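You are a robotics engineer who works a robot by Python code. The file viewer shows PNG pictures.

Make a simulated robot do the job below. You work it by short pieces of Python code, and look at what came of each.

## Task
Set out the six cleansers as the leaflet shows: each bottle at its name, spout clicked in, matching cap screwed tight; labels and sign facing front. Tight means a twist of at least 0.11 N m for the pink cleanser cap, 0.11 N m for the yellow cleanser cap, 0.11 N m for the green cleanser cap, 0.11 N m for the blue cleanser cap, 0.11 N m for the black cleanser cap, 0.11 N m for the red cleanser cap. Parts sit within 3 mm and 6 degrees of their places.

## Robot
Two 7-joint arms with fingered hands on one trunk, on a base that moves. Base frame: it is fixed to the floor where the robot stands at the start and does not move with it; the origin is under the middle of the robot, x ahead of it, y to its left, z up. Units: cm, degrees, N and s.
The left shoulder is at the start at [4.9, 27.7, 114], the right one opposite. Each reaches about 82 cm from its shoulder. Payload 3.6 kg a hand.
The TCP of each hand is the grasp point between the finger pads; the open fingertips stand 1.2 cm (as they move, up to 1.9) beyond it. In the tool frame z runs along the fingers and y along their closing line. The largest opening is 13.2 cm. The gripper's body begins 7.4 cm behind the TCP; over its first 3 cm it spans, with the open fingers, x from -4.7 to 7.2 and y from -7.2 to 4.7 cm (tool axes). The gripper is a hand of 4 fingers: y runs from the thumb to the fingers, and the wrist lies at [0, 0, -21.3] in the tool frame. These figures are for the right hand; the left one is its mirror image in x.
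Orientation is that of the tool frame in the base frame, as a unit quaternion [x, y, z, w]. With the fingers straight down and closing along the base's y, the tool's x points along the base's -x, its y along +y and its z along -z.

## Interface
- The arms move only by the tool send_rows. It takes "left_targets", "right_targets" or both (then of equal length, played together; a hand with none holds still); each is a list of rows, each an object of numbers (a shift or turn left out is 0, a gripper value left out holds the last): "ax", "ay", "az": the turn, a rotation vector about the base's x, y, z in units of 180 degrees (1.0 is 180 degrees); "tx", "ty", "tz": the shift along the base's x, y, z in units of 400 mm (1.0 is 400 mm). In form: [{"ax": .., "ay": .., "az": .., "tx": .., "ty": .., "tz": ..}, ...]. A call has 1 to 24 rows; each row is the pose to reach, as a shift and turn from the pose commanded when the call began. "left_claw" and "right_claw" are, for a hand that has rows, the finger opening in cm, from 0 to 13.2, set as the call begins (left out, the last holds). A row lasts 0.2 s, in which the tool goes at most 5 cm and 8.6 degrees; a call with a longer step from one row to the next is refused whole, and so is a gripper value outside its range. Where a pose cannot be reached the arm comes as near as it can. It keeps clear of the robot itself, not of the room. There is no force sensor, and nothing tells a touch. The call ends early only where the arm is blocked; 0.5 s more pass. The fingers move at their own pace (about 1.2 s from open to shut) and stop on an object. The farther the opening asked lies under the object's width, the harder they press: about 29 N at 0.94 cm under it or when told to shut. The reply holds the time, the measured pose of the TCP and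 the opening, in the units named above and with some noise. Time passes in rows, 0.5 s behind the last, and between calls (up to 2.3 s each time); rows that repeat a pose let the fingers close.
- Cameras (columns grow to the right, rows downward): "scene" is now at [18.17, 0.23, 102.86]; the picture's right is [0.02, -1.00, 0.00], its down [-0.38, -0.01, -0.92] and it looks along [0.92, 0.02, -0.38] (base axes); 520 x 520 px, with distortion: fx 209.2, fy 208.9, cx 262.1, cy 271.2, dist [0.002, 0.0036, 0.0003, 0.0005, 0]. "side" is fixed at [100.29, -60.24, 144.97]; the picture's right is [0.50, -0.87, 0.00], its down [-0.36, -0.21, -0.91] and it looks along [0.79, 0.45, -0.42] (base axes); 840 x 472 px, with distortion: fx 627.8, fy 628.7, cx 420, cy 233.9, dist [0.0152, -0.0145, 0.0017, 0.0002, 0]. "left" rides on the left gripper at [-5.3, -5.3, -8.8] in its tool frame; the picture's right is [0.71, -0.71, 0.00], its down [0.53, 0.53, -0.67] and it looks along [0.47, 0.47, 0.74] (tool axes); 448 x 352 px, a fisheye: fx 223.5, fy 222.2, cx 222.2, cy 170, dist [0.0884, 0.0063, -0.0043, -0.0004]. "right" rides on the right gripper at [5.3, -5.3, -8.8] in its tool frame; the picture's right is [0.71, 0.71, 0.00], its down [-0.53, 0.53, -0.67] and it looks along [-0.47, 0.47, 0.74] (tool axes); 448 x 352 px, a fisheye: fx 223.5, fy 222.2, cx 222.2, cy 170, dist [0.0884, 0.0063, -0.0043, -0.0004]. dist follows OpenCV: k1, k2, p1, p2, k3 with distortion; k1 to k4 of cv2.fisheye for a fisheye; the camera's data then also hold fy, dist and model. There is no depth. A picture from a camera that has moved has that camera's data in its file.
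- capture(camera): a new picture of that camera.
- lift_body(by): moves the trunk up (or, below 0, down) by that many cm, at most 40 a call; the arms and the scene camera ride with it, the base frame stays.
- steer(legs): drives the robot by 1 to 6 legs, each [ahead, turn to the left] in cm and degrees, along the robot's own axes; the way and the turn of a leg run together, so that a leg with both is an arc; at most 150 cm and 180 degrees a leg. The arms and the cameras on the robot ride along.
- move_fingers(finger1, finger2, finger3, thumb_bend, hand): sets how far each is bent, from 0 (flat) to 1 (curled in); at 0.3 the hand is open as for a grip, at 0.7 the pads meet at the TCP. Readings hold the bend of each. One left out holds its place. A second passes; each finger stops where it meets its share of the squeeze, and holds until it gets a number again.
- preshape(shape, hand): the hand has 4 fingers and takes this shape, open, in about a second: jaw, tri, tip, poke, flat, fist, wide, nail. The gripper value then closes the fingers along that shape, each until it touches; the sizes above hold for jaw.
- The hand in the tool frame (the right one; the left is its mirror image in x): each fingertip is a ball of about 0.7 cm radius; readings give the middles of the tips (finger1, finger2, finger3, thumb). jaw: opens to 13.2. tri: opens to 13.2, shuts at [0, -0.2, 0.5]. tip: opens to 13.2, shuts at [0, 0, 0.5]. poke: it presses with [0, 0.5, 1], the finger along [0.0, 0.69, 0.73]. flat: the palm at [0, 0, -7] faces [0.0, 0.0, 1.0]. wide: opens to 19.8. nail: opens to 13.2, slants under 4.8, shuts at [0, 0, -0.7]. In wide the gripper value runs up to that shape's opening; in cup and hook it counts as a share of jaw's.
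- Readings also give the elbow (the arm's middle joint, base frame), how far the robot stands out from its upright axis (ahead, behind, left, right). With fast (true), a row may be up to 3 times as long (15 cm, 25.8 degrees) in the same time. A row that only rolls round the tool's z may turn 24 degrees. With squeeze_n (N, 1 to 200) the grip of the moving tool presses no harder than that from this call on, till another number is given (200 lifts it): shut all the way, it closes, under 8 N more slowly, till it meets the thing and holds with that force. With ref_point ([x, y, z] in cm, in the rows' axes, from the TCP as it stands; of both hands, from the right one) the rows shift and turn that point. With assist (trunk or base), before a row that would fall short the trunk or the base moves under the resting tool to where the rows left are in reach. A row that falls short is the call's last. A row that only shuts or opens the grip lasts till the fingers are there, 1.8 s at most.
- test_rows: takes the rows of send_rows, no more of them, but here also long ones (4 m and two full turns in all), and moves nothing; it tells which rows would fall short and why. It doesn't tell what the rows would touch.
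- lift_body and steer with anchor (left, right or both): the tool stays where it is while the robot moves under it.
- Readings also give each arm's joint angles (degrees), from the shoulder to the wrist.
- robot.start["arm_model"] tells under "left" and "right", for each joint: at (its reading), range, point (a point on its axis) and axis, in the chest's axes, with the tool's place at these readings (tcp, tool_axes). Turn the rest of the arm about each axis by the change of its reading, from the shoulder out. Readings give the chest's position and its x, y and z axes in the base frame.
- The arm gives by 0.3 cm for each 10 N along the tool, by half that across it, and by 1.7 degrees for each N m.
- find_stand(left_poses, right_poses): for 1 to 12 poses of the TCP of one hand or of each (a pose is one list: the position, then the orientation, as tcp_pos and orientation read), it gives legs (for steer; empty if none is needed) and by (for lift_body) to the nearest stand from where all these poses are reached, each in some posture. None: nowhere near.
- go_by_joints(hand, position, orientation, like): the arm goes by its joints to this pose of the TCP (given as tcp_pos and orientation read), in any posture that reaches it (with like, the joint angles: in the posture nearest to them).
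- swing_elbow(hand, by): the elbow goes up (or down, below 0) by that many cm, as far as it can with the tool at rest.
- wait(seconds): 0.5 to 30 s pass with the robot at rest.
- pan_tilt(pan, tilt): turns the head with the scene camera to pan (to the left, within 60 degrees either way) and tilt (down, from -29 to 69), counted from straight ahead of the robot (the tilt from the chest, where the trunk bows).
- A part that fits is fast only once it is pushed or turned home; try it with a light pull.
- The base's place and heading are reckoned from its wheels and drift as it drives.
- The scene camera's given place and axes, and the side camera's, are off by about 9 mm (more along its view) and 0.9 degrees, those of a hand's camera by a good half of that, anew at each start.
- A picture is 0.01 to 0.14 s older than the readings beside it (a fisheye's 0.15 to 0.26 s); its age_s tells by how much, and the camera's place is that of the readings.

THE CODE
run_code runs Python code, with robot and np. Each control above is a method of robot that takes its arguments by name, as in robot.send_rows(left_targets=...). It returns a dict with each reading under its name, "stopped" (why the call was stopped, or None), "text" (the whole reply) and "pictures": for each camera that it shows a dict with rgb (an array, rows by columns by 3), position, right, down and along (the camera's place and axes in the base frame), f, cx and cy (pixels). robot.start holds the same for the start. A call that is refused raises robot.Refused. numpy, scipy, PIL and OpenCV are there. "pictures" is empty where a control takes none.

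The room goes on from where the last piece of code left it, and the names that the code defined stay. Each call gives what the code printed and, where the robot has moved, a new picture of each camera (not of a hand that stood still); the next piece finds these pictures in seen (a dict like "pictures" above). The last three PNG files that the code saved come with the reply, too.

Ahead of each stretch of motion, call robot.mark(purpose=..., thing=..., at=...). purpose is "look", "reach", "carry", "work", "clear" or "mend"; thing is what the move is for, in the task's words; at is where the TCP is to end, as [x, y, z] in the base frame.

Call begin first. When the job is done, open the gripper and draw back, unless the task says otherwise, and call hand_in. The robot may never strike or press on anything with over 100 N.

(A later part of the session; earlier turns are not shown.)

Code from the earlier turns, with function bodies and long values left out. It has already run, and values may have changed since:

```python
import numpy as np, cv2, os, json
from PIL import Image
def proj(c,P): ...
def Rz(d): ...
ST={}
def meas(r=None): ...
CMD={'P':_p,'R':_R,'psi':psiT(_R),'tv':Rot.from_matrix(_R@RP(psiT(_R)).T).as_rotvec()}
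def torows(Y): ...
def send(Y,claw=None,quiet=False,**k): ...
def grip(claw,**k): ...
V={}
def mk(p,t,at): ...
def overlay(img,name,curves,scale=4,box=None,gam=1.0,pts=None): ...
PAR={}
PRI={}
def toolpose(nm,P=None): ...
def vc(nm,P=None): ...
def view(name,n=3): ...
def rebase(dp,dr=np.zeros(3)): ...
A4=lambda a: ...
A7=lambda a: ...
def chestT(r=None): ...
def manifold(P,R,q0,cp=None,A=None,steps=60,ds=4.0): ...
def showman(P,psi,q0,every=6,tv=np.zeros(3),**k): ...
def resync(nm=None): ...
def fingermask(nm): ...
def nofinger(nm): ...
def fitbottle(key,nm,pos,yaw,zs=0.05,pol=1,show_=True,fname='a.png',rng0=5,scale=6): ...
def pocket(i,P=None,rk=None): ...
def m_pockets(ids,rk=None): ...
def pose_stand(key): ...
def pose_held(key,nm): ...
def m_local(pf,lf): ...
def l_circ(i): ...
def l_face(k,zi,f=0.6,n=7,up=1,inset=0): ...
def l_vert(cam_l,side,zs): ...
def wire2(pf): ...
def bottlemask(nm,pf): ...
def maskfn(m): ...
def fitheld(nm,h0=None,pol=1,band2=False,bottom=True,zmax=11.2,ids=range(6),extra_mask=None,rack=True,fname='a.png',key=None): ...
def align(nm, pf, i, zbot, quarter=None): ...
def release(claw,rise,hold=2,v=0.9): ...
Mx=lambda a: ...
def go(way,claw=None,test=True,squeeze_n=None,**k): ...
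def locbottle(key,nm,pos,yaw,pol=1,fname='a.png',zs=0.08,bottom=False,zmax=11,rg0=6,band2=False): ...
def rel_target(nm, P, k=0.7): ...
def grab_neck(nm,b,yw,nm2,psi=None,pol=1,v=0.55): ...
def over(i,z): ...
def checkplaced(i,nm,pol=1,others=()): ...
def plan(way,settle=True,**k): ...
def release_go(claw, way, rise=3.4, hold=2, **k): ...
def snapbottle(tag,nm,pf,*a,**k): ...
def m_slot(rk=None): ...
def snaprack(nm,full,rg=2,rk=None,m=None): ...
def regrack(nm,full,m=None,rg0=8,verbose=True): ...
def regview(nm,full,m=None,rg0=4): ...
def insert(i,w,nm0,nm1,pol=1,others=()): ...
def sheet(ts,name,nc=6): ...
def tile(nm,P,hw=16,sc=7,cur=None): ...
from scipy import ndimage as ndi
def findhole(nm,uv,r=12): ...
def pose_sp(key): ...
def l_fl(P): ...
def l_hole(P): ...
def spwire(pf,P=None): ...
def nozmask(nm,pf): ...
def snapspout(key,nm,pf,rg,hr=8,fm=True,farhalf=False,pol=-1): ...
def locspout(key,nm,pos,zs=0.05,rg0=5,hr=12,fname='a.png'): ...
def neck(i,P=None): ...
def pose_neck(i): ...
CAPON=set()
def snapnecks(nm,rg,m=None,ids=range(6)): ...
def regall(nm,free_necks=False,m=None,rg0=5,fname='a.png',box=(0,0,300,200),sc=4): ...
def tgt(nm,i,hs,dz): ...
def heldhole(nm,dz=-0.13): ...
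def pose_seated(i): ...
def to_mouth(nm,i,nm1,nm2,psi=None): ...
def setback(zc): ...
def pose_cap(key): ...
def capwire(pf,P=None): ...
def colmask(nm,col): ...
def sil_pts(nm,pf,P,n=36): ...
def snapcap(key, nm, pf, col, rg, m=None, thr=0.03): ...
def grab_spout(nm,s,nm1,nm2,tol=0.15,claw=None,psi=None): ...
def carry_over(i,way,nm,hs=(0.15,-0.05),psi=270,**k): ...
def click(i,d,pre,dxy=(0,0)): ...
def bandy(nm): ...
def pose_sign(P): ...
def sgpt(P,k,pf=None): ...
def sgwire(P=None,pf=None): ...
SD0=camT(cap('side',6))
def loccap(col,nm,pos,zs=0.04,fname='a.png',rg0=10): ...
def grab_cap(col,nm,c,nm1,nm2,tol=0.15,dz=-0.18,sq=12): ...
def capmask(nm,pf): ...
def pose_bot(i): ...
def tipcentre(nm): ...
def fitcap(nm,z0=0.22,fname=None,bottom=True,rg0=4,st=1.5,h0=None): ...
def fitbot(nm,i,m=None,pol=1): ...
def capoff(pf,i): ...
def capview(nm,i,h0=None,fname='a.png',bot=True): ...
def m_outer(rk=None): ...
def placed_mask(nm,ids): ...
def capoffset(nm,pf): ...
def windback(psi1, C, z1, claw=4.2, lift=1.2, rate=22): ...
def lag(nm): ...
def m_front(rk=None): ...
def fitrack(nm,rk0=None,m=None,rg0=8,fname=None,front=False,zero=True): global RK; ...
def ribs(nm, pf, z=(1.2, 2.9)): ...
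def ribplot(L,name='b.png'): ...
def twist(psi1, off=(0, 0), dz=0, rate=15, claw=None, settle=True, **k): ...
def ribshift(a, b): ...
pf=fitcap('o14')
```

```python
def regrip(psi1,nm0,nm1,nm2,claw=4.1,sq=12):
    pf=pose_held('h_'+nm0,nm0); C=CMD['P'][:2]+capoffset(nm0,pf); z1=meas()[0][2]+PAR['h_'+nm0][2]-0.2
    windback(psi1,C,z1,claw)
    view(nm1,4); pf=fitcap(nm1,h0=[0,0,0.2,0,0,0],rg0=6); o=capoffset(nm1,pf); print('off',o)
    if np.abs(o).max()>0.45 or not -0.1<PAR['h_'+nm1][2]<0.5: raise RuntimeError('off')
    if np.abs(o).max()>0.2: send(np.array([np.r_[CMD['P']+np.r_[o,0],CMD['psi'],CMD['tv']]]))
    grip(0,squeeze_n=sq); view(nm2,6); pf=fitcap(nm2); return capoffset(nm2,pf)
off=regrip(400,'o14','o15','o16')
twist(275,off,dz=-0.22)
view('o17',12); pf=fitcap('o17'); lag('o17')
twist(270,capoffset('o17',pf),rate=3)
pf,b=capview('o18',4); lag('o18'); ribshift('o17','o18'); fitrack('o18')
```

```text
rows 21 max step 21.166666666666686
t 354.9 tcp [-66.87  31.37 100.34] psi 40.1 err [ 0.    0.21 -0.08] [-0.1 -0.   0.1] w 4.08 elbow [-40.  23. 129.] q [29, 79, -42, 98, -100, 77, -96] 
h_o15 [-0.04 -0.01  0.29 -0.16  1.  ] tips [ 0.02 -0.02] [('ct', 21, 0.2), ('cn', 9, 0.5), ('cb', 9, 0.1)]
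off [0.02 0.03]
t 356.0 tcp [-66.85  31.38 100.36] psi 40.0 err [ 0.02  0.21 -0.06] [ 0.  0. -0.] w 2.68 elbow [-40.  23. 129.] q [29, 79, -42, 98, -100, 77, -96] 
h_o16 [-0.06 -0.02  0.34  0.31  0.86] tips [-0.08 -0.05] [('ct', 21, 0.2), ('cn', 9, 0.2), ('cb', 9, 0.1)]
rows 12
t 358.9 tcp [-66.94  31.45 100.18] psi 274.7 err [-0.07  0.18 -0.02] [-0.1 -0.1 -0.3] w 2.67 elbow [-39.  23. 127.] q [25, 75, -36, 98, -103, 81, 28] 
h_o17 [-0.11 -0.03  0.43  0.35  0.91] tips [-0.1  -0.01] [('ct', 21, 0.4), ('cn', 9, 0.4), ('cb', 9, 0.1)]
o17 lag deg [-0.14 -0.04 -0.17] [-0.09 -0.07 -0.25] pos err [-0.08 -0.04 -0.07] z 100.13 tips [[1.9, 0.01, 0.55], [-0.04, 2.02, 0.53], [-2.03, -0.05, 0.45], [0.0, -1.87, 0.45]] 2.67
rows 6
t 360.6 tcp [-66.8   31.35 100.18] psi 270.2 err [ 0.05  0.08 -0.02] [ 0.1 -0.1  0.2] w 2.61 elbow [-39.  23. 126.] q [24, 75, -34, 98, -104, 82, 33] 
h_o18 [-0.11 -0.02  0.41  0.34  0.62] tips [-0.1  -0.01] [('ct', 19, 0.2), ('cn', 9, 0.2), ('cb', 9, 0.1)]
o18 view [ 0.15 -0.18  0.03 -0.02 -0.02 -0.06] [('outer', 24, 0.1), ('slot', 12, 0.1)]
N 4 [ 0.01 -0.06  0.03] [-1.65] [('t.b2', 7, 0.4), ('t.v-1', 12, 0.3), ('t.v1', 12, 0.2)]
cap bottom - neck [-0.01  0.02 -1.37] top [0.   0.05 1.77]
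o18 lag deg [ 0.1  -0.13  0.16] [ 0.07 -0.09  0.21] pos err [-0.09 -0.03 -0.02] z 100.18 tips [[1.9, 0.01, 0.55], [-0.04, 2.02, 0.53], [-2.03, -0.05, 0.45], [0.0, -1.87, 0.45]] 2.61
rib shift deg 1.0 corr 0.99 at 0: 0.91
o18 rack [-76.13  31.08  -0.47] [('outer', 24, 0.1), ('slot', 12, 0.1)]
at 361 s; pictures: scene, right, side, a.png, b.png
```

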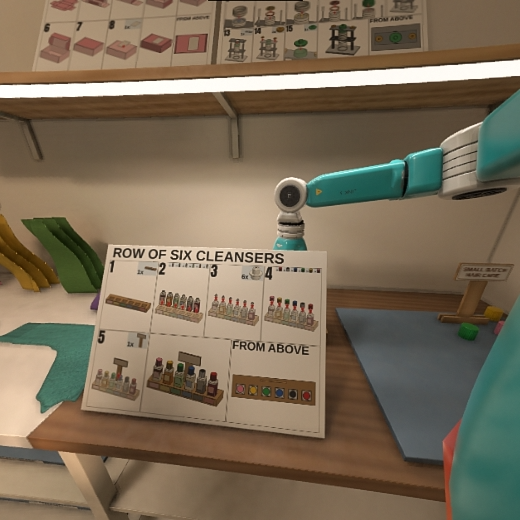

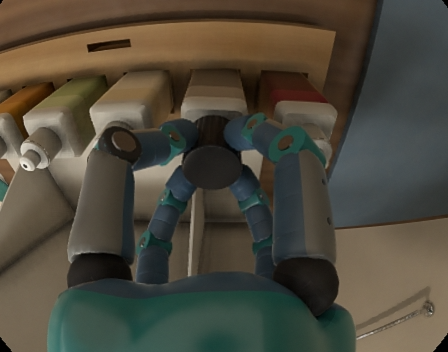

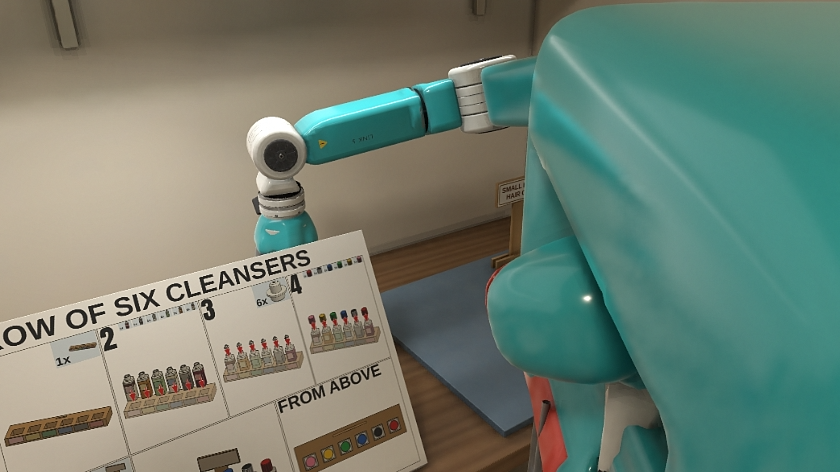

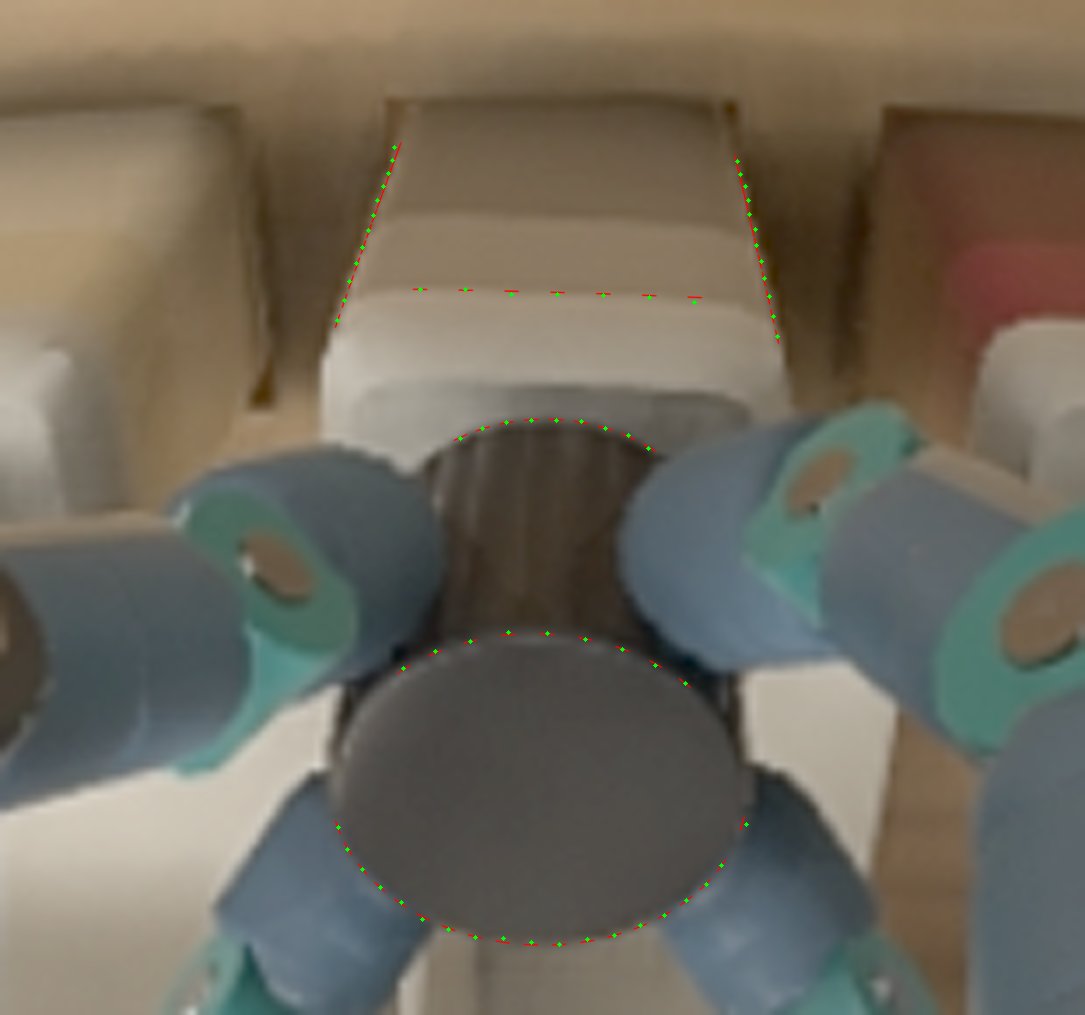

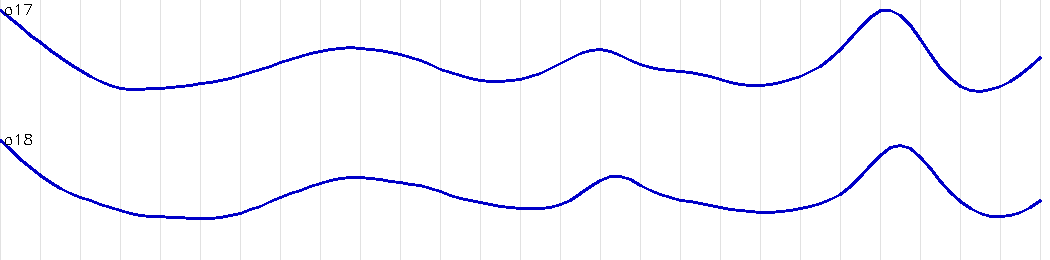

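```python
twist(245,capoffset('o18',pf),dz=-0.02,rate=10)
view('o19',12); pf=fitcap('o19'); lag('o19'); fitrack('o19')
twist(240,capoffset('o19',pf),rate=3)
pf,b=capview('o20',4); lag('o20'); ribshift('o19','o20'); fitrack('o20')
```

```text
rows 7
t 362.5 tcp [-66.79  31.38 100.16] psi 245.5 err [ 0.02  0.11 -0.02] [-0.  -0.3  0.5] w 2.61 elbow [-40.  22. 126.] q [23, 74, -32, 98, -105, 83, 57] 
h_o19 [-0.14 -0.05  0.38  0.28  0.4 ] tips [-0.1  -0.01] [('ct', 21, 0.3), ('cn', 9, 0.1), ('cb', 9, 0.1)]
o19 lag deg [-0.09 -0.02  0.53] [-0.01 -0.26  0.49] pos err [-0.1   0.06 -0.04] z 100.14 tips [[1.9, 0.01, 0.55], [-0.04, 2.02, 0.53], [-2.03, -0.05, 0.45], [0.0, -1.87, 0.45]] 2.61
o19 rack [-76.14  31.13  -0.45] [('outer', 27, 0.3), ('slot', 12, 0.2)]
rows 6
t 364.2 tcp [-66.83  31.37 100.16] psi 240.5 err [-0.03  0.1  -0.02] [-0.2 -0.3  0.5] w 2.61 elbow [-40.  22. 126.] q [23, 74, -32, 98, -105, 83, 62] 
h_o20 [-0.12 -0.08  0.4   0.61  0.2 ] tips [-0.1  -0.01] [('ct', 21, 0.3), ('cn', 9, 0.3), ('cb', 9, 0.2)]
o20 view [ 0.1  -0.28 -0.05 -0.03 -0.01 -0.03] [('outer', 24, 0.2), ('slot', 12, 0.1)]
N 4 [-0.1  -0.05  0.01] [-0.83] [('t.b1', 1, 1.3), ('t.b2', 7, 0.4), ('t.v-1', 12, 0.1), ('t.v1', 7, 0.2)]
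cap bottom - neck [ 0.11  0.01 -1.4 ] top [0.14 0.01 1.74]
o20 lag deg [-0.14 -0.17  0.5 ] [-0.24 -0.34  0.54] pos err [-0.06  0.1   0.03] z 100.21 tips [[1.9, 0.01, 0.55], [-0.04, 2.02, 0.53], [-2.03, -0.05, 0.45], [0.0, -1.87, 0.45]] 2.61
rib shift deg 0.0 corr 0.98 at 0: 0.98
o20 rack [-76.09  31.19  -0.49] [('outer', 24, 0.2), ('slot', 12, 0.2)]
at 364 s; pictures: scene, right, side, a.png, b.png
```

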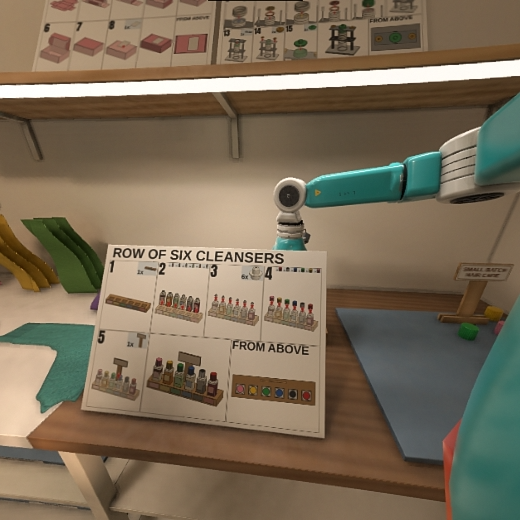

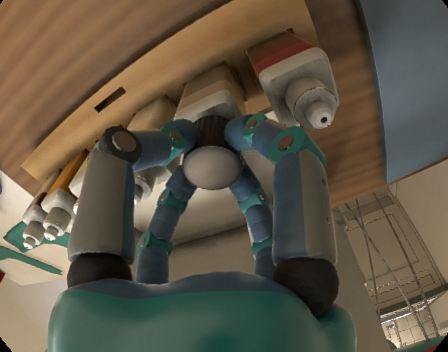

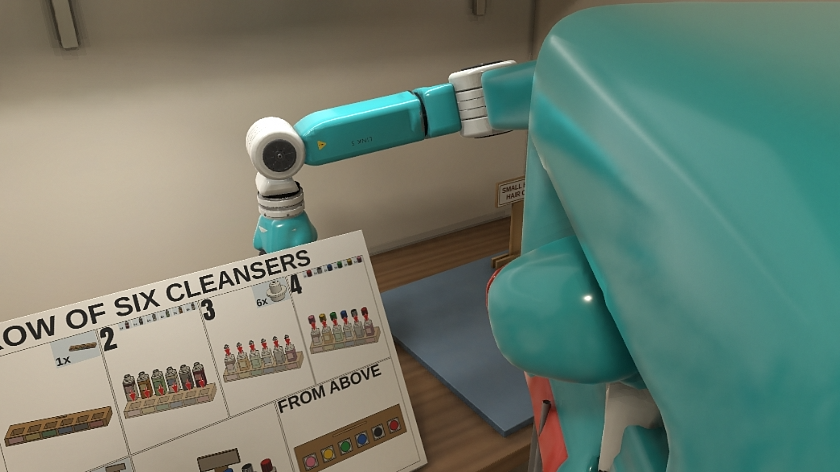

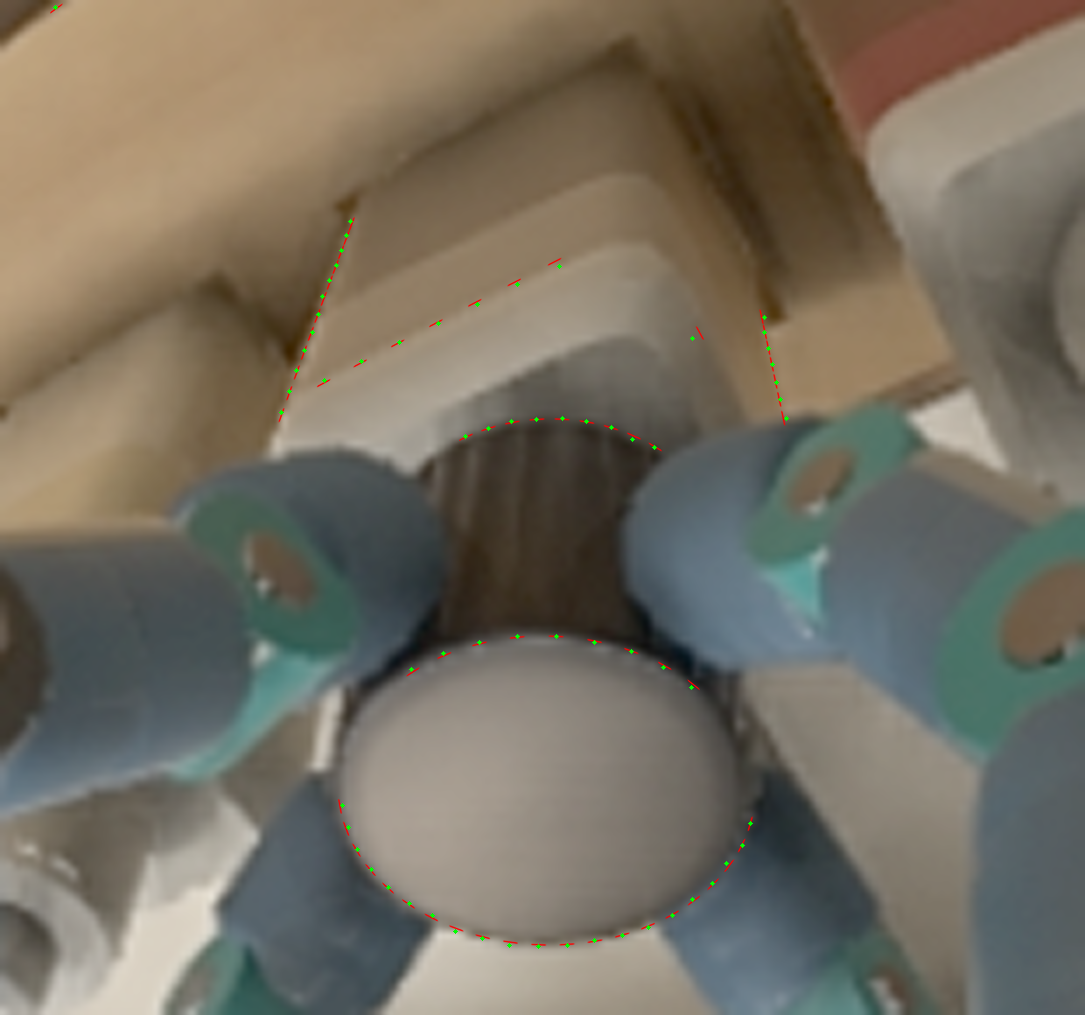

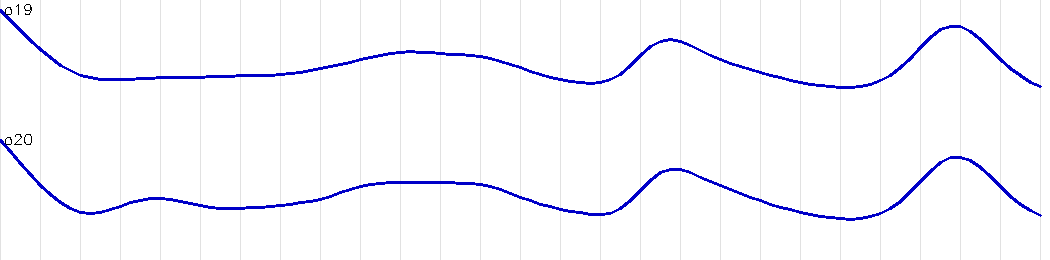

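```python
twist(225,capoffset('o20',pf),rate=7)
view('o21',12); pf=fitcap('o21'); lag('o21'); fitrack('o21')
twist(220,capoffset('o21',pf),rate=3)
view('o22',12); pf=fitcap('o22'); lag('o22'); ribshift('o21','o22'); fitrack('o22')
ribplot([(x,ribs(x,pose_held('h_'+x,x))) for x in ('o16','o17','o18','o19','o20','o21','o22')])
Image.fromarray(np.hstack([overlay(V[x],None,[],7,(170,65,255,195),0.5) for x in ('o21','o22')])).save('a.png')
```

```text
rows 6
t 365.9 tcp [-66.77  31.4  100.13] psi 226.3 err [-0.02  0.13 -0.05] [-0.1 -0.2  1.3] w 2.64 elbow [-39.  22. 126.] q [23, 73, -31, 97, -105, 84, 76] 
h_o21 [-0.19 -0.06  0.42  0.11 -0.05] tips [-0.13 -0.04] [('ct', 20, 0.7), ('cn', 9, 0.3), ('cb', 9, 0.1)]
o21 lag deg [-0.26 -0.38  1.26] [-0.06 -0.25  1.25] pos err [ 0.03  0.18 -0.07] z 100.11 tips [[1.9, 0.01, 0.55], [-0.01, 2.08, 0.39], [-2.03, -0.05, 0.45], [0.05, -1.84, 0.51]] 2.64
o21 rack [-75.93  31.23  -0.44] [('outer', 11, 0.1), ('slot', 1, 0.1)]
rows 6
t 367.6 tcp [-66.72  31.36 100.09] psi 220.7 err [ 0.02  0.1  -0.09] [-0.1 -0.2  0.7] w 2.68 elbow [-40.  22. 126.] q [22, 73, -30, 98, -106, 84, 82] 
h_o22 [-0.25  0.1   0.44 -0.01  0.21] tips [-0.1   0.08] [('ct', 21, 0.5), ('cn', 9, 0.3), ('cb', 9, 0.2)]
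o22 lag deg [ 0.02 -0.25  0.83] [-0.07 -0.25  0.69] pos err [0.09 0.1  0.06] z 100.24 tips [[1.83, 0.02, 0.48], [0.03, 1.99, 0.47], [-2.09, 0.05, 0.52], [0.02, -1.96, 0.49]] 2.68
rib shift deg -3.0 corr 0.71 at 0: 0.17
o22 rack [-76.03  31.22  -0.48] [('outer', 11, 0.1)]
at 368 s; pictures: scene, right, side, b.png, a.png
```

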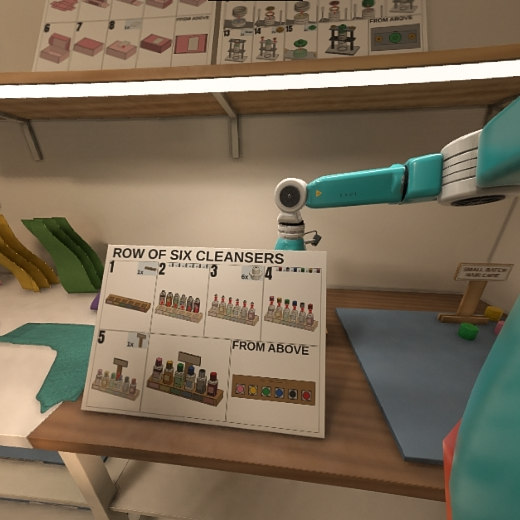

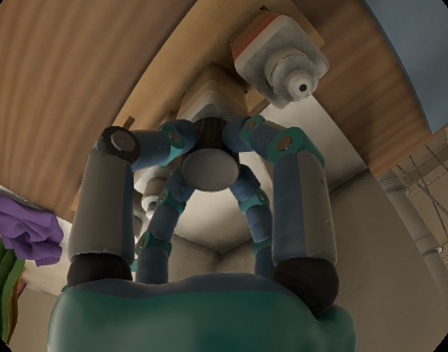

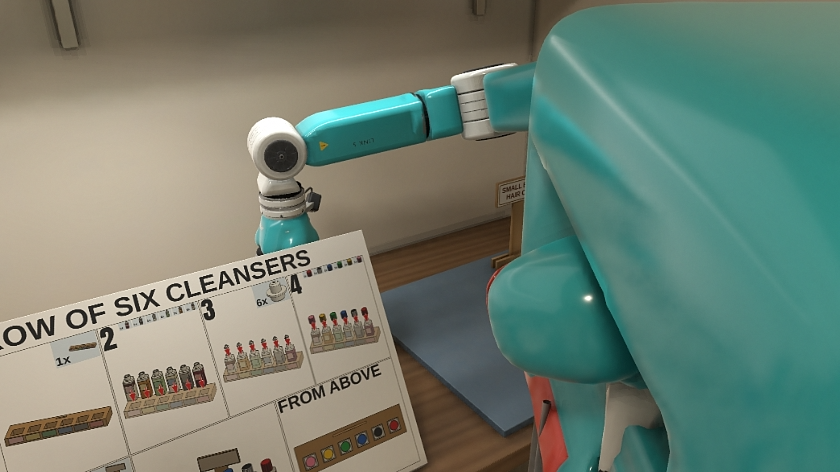

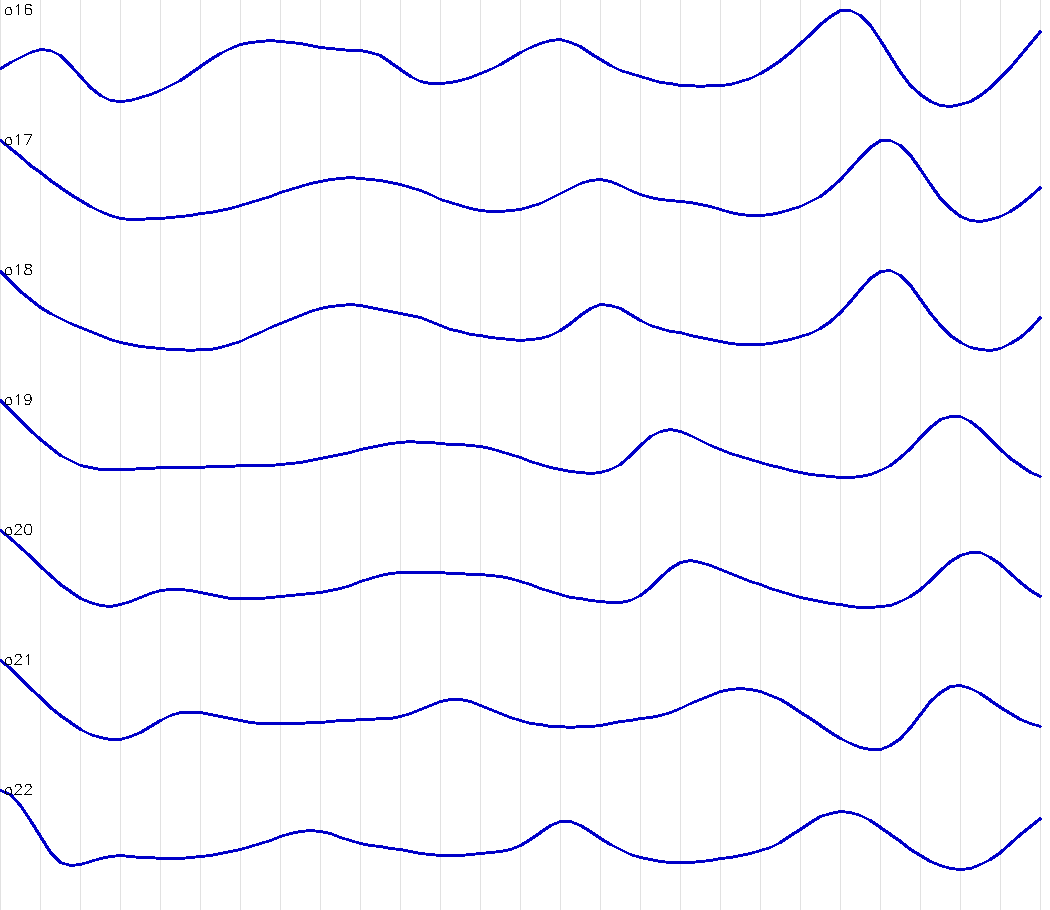

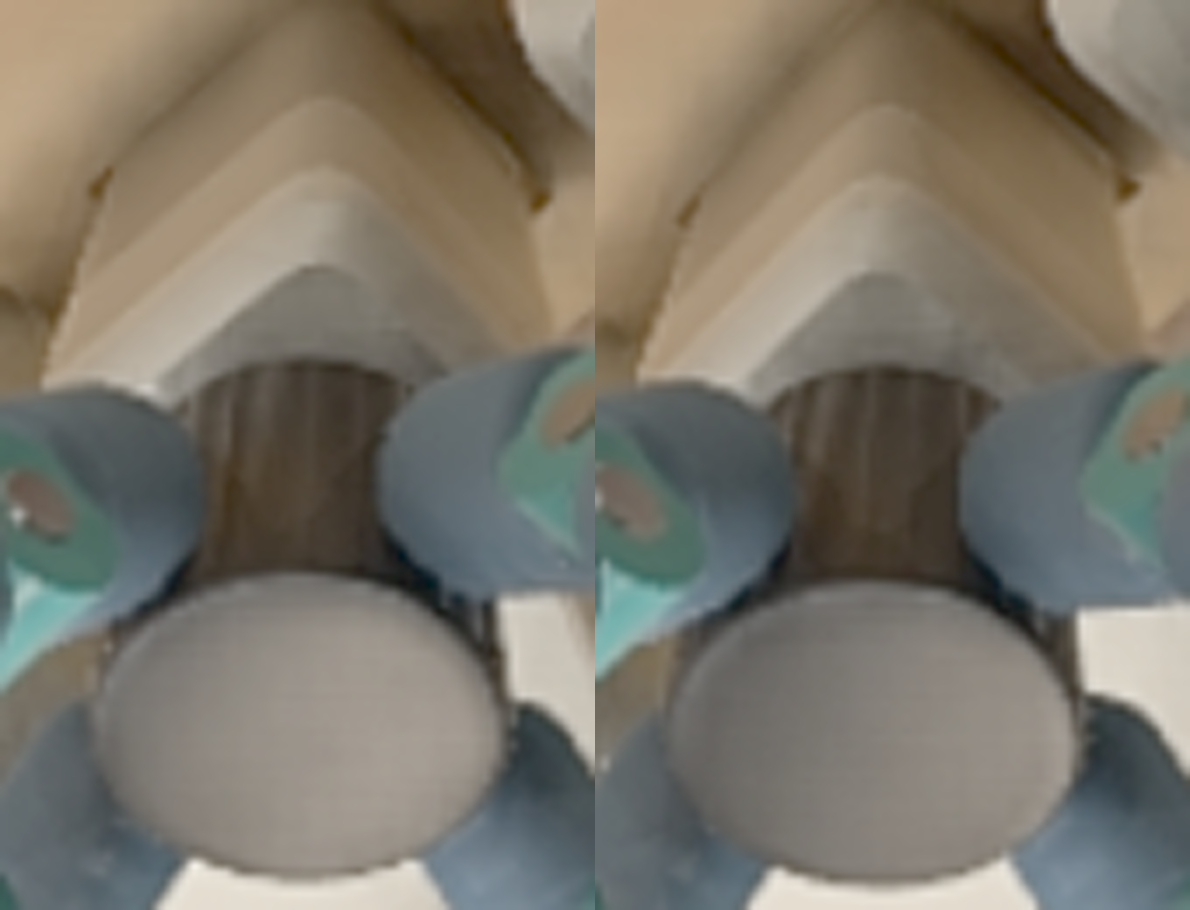

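```python
CAPON.add(4)
cb=loccap('blue','o0',[-22.5,22.2,90.25],fname=None); cg=loccap('green','l2',[-20.5,33,90.25],fname=None)
mk('reach','blue cleanser cap',(cb[0],cb[1],90.1))
way=[(-57,30.6,104,235),(-42,27,101,260),(cb[0]-3,cb[1]+0.8,95.5,285),(cb[0],cb[1],93.4,290)]
release_go(4.8,way,v=3.3,rise=3.0)
view('p0'); c=loccap('blue','p0',cb)
```

```text
cblue [-22.46  22.16  90.19] 38 rms 0.43
cgreen [-20.42  32.8   90.3 ] 28 rms 0.34
rows 22
t 373.3 tcp [-22.62  22.25  93.54] psi 289.9 err [-0.17  0.09  0.14] [ 0.2 -0.2 -0.1] w 4.76 elbow [-30.  17. 143.] q [50, 111, -146, 99, 25, 12, -130] 
cblue [-22.7   22.05  90.11] 36 rms 0.46
at 373 s; pictures: scene, right, side, a.png
```

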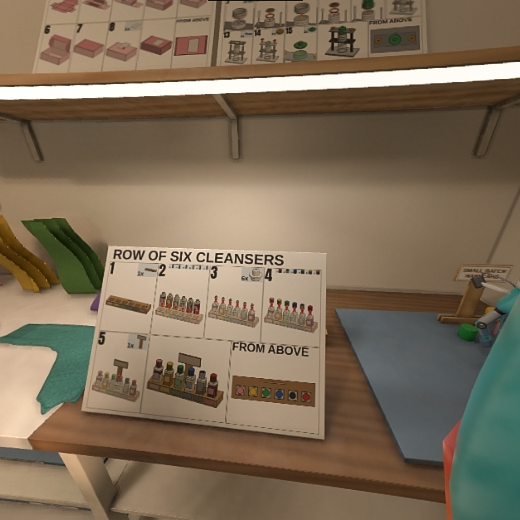

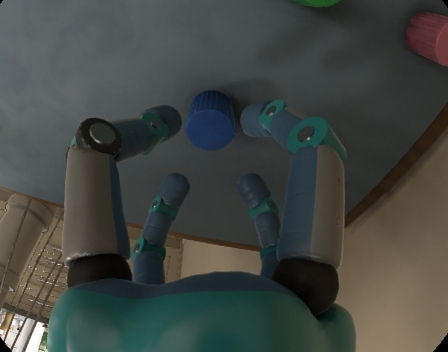

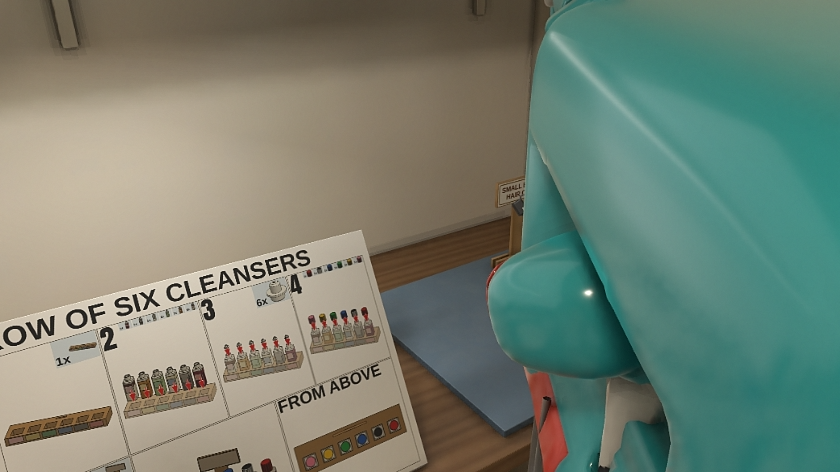

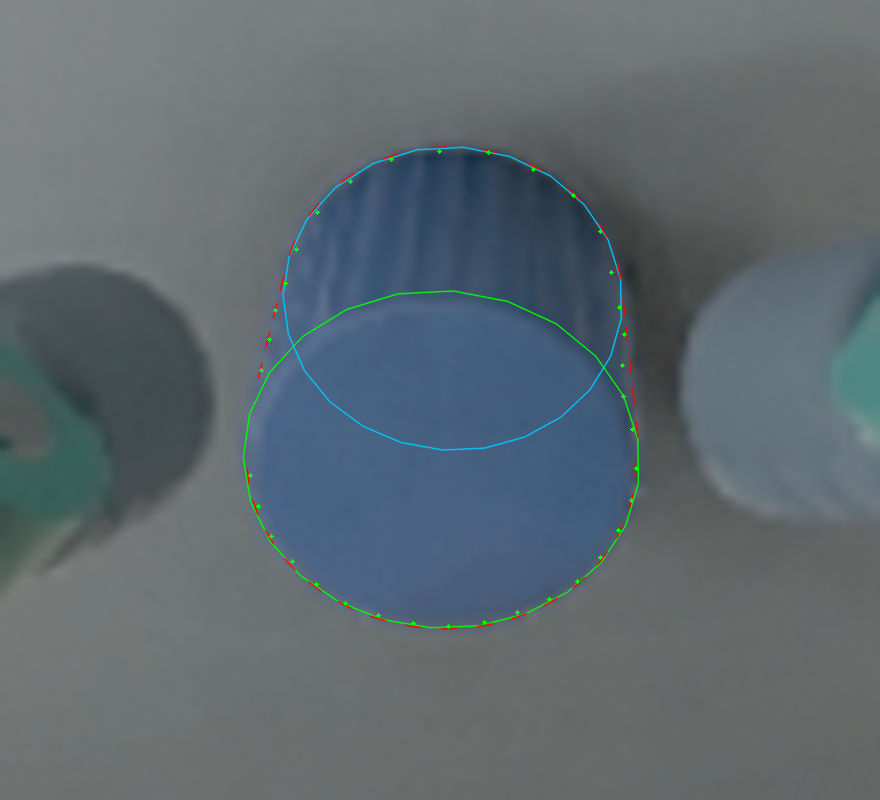

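```python
def grab_cap(col,nm,c,nm1,nm2,tol=0.15,dz=-0.12,sq=8,v=0.7):
    psi=CMD['psi']; tv=CMD['tv']; c=np.r_[c[:2],90.22]
    t=rel_target(nm,[c[0],c[1],c[2]+dz]); go([(t[0],t[1],t[2]+1.7,psi,tv),(t[0],t[1],t[2],psi,tv)],v=v,w=3)
    view(nm1); c2=loccap(col,nm1,c,zs=0.02,fname='b.png',rg0=6); d=c2-toolpose(nm1)[0]+[0,0,dz]; print('cap-tcp',d)
    if np.abs(d).max()>0.6: raise RuntimeError('off')
    if np.abs(d).max()>tol: send(np.array([np.r_[CMD['P']+d*[1.1,1.1,1],psi,tv]]))
    grip(0,squeeze_n=sq); print(ST['right_fingertips'])
    view(nm2,5); return fitcap(nm2,fname='a.png')
c=loccap('blue','p0',np.r_[c[:2],90.22],zs=0.01,fname=None)
pf=grab_cap('blue','p0',c,'p1','p2',v=0.6)
```

```text
cblue [-22.72  22.1   90.21] 35 rms 0.62
rows 8
t 375.0 tcp [-22.72  22.41  90.14] psi 289.9 err [-0.04  0.26  0.02] [ 0.2 -0.2 -0.1] w 4.76 elbow [-32.  19. 139.] q [33, 104, -134, 95, 50, 14, -150] 
cblue [-22.6   22.09  90.2 ] 31 rms 0.44
cap-tcp [-0.05 -0.03 -0.05]
t 376.4 tcp [-22.72  22.41  90.16] psi 289.9 err [-0.04  0.26  0.04] [ 0.2 -0.2 -0.1] w 2.74 elbow [-31.  19. 139.] q [33, 104, -134, 95, 50, 14, -150] 
[[2.14, -0.03, 0.49], [-0.06, 2.06, 0.5], [-1.87, 0.0, 0.49], [-0.01, -1.94, 0.56]]
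h_p2 [ 0.03 -0.08  0.32 -0.4   0.37] tips [ 0.05 -0.14] [('ct', 21, 0.2), ('cn', 9, 0.2), ('cb', 9, 0.1)]
at 376 s; pictures: scene, right, side, b.png, a.png
```

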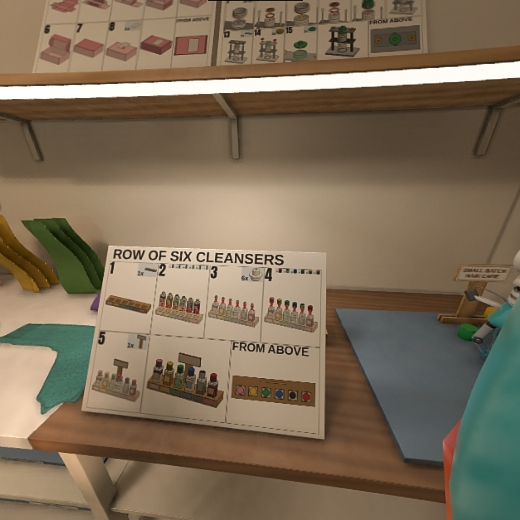

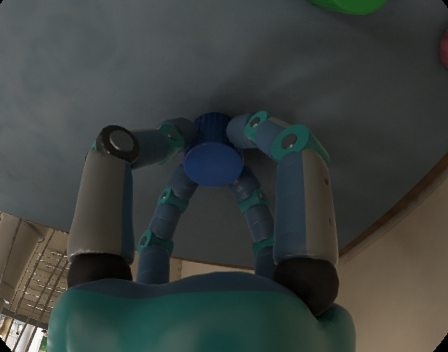

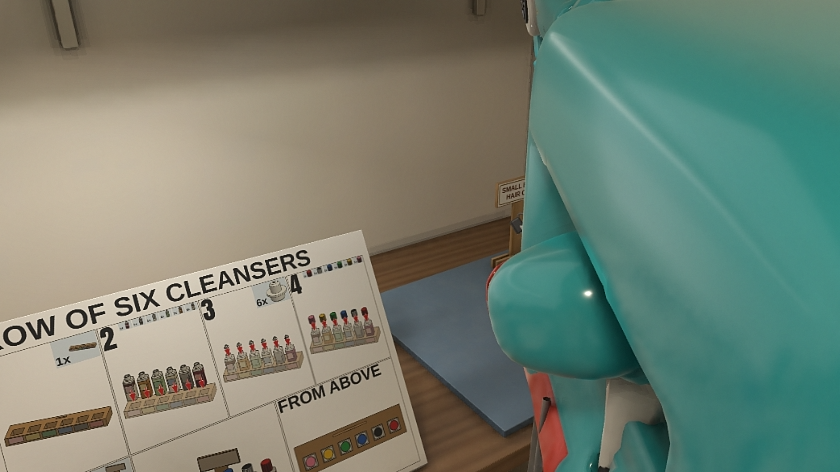

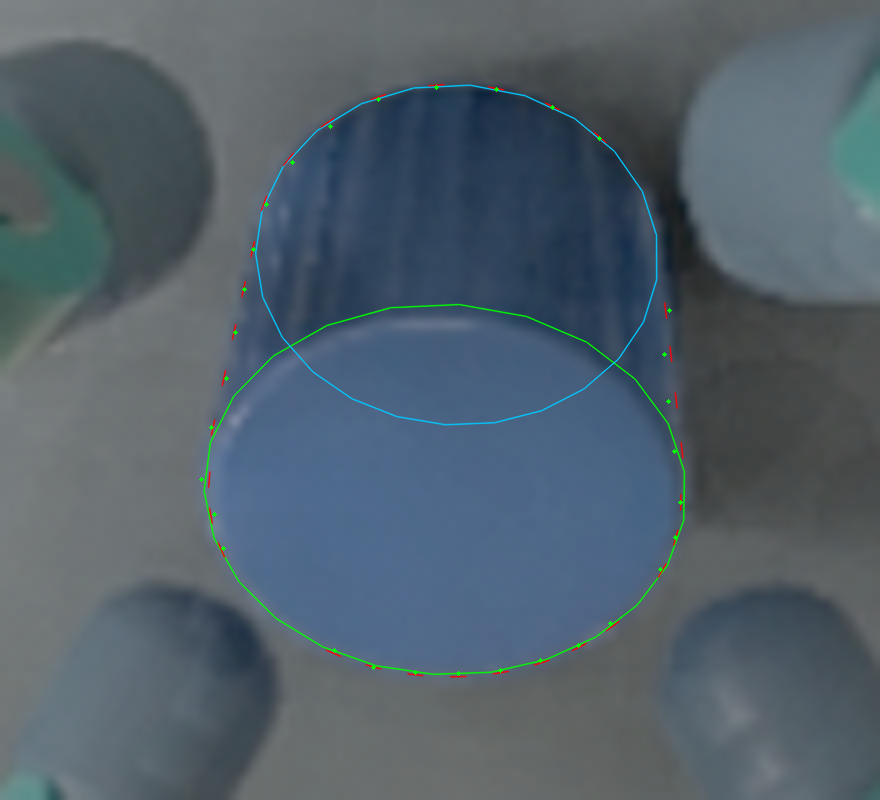

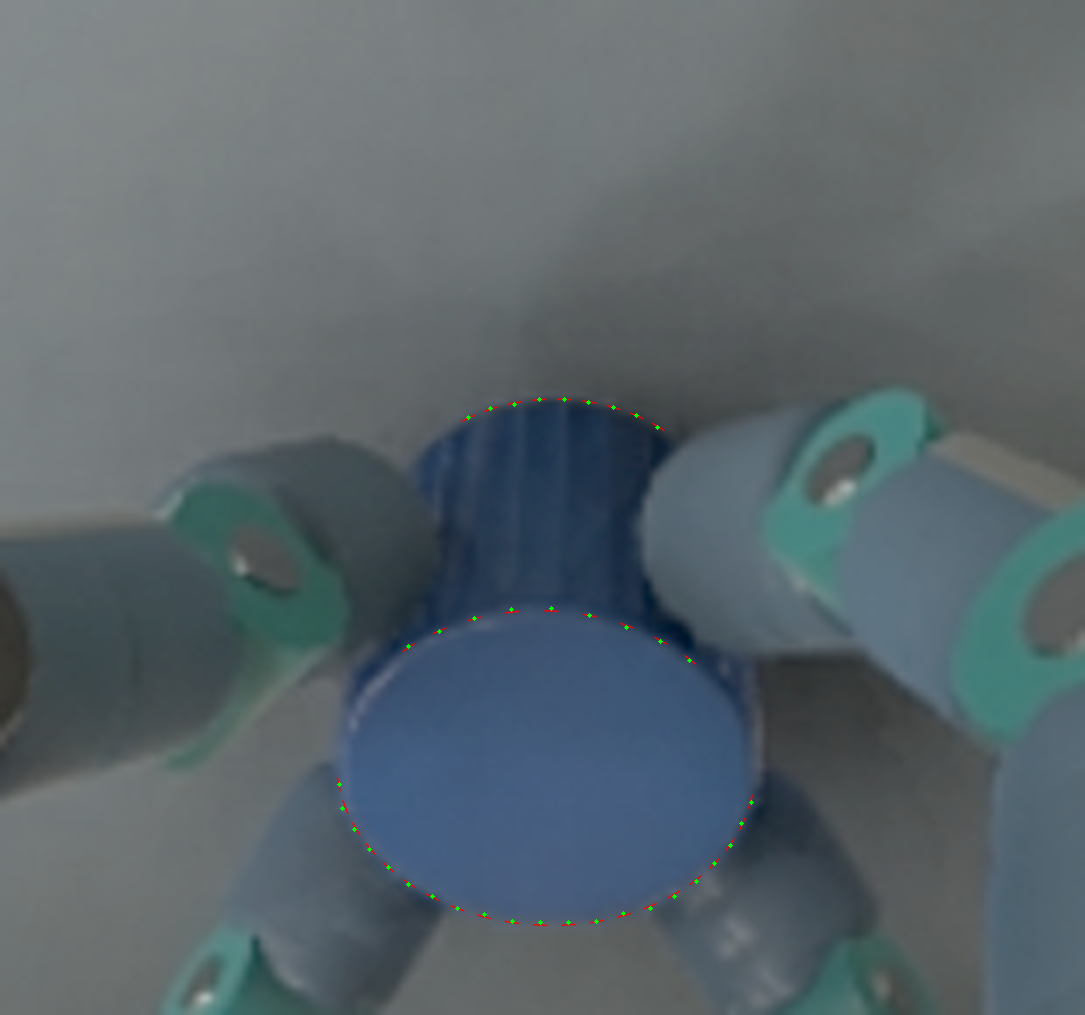

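```python
def leafwire(n0=6.0,n1=20.7,z1=114.,uR=-60.7,uL=-103.4):
    t=np.linspace(0,1,20)[:,None]; a=np.array([uR,n0,86.]); b=np.array([uR,n1,z1]); c_=np.array([uL,n1,z1]); d=np.array([uL,n0,86.])
    return [a+(b-a)*t,b+(c_-b)*t,d+(c_-d)*t,a+(d-a)*t]
ims=[overlay(V[x],None,[proj(vc(x),q) for q in leafwire()[:1]],4,(0,130,140,352),0.6) for x in ('m0','o0')]; Image.fromarray(np.hstack(ims)).save('a.png')
ims=[overlay(V[x],None,[proj(vc(x),q) for q in leafwire()],2,(0,0,448,352),0.6) for x in ('n3','j3','o12','o20')]; sheet(ims,'b.png',2)
overlay(SD0,'c.png',[proj(SD0,q) for q in leafwire()]+[(proj(SD0,q),k) for q,k in capwire(pose_cap('cblack'))]+[proj(SD0,x+[0.5,-0.2,0]) for x in sgwire()],3,(280,160,560,472),0.8);
```

```text
at 376 s; pictures: a.png, b.png, c.png
```

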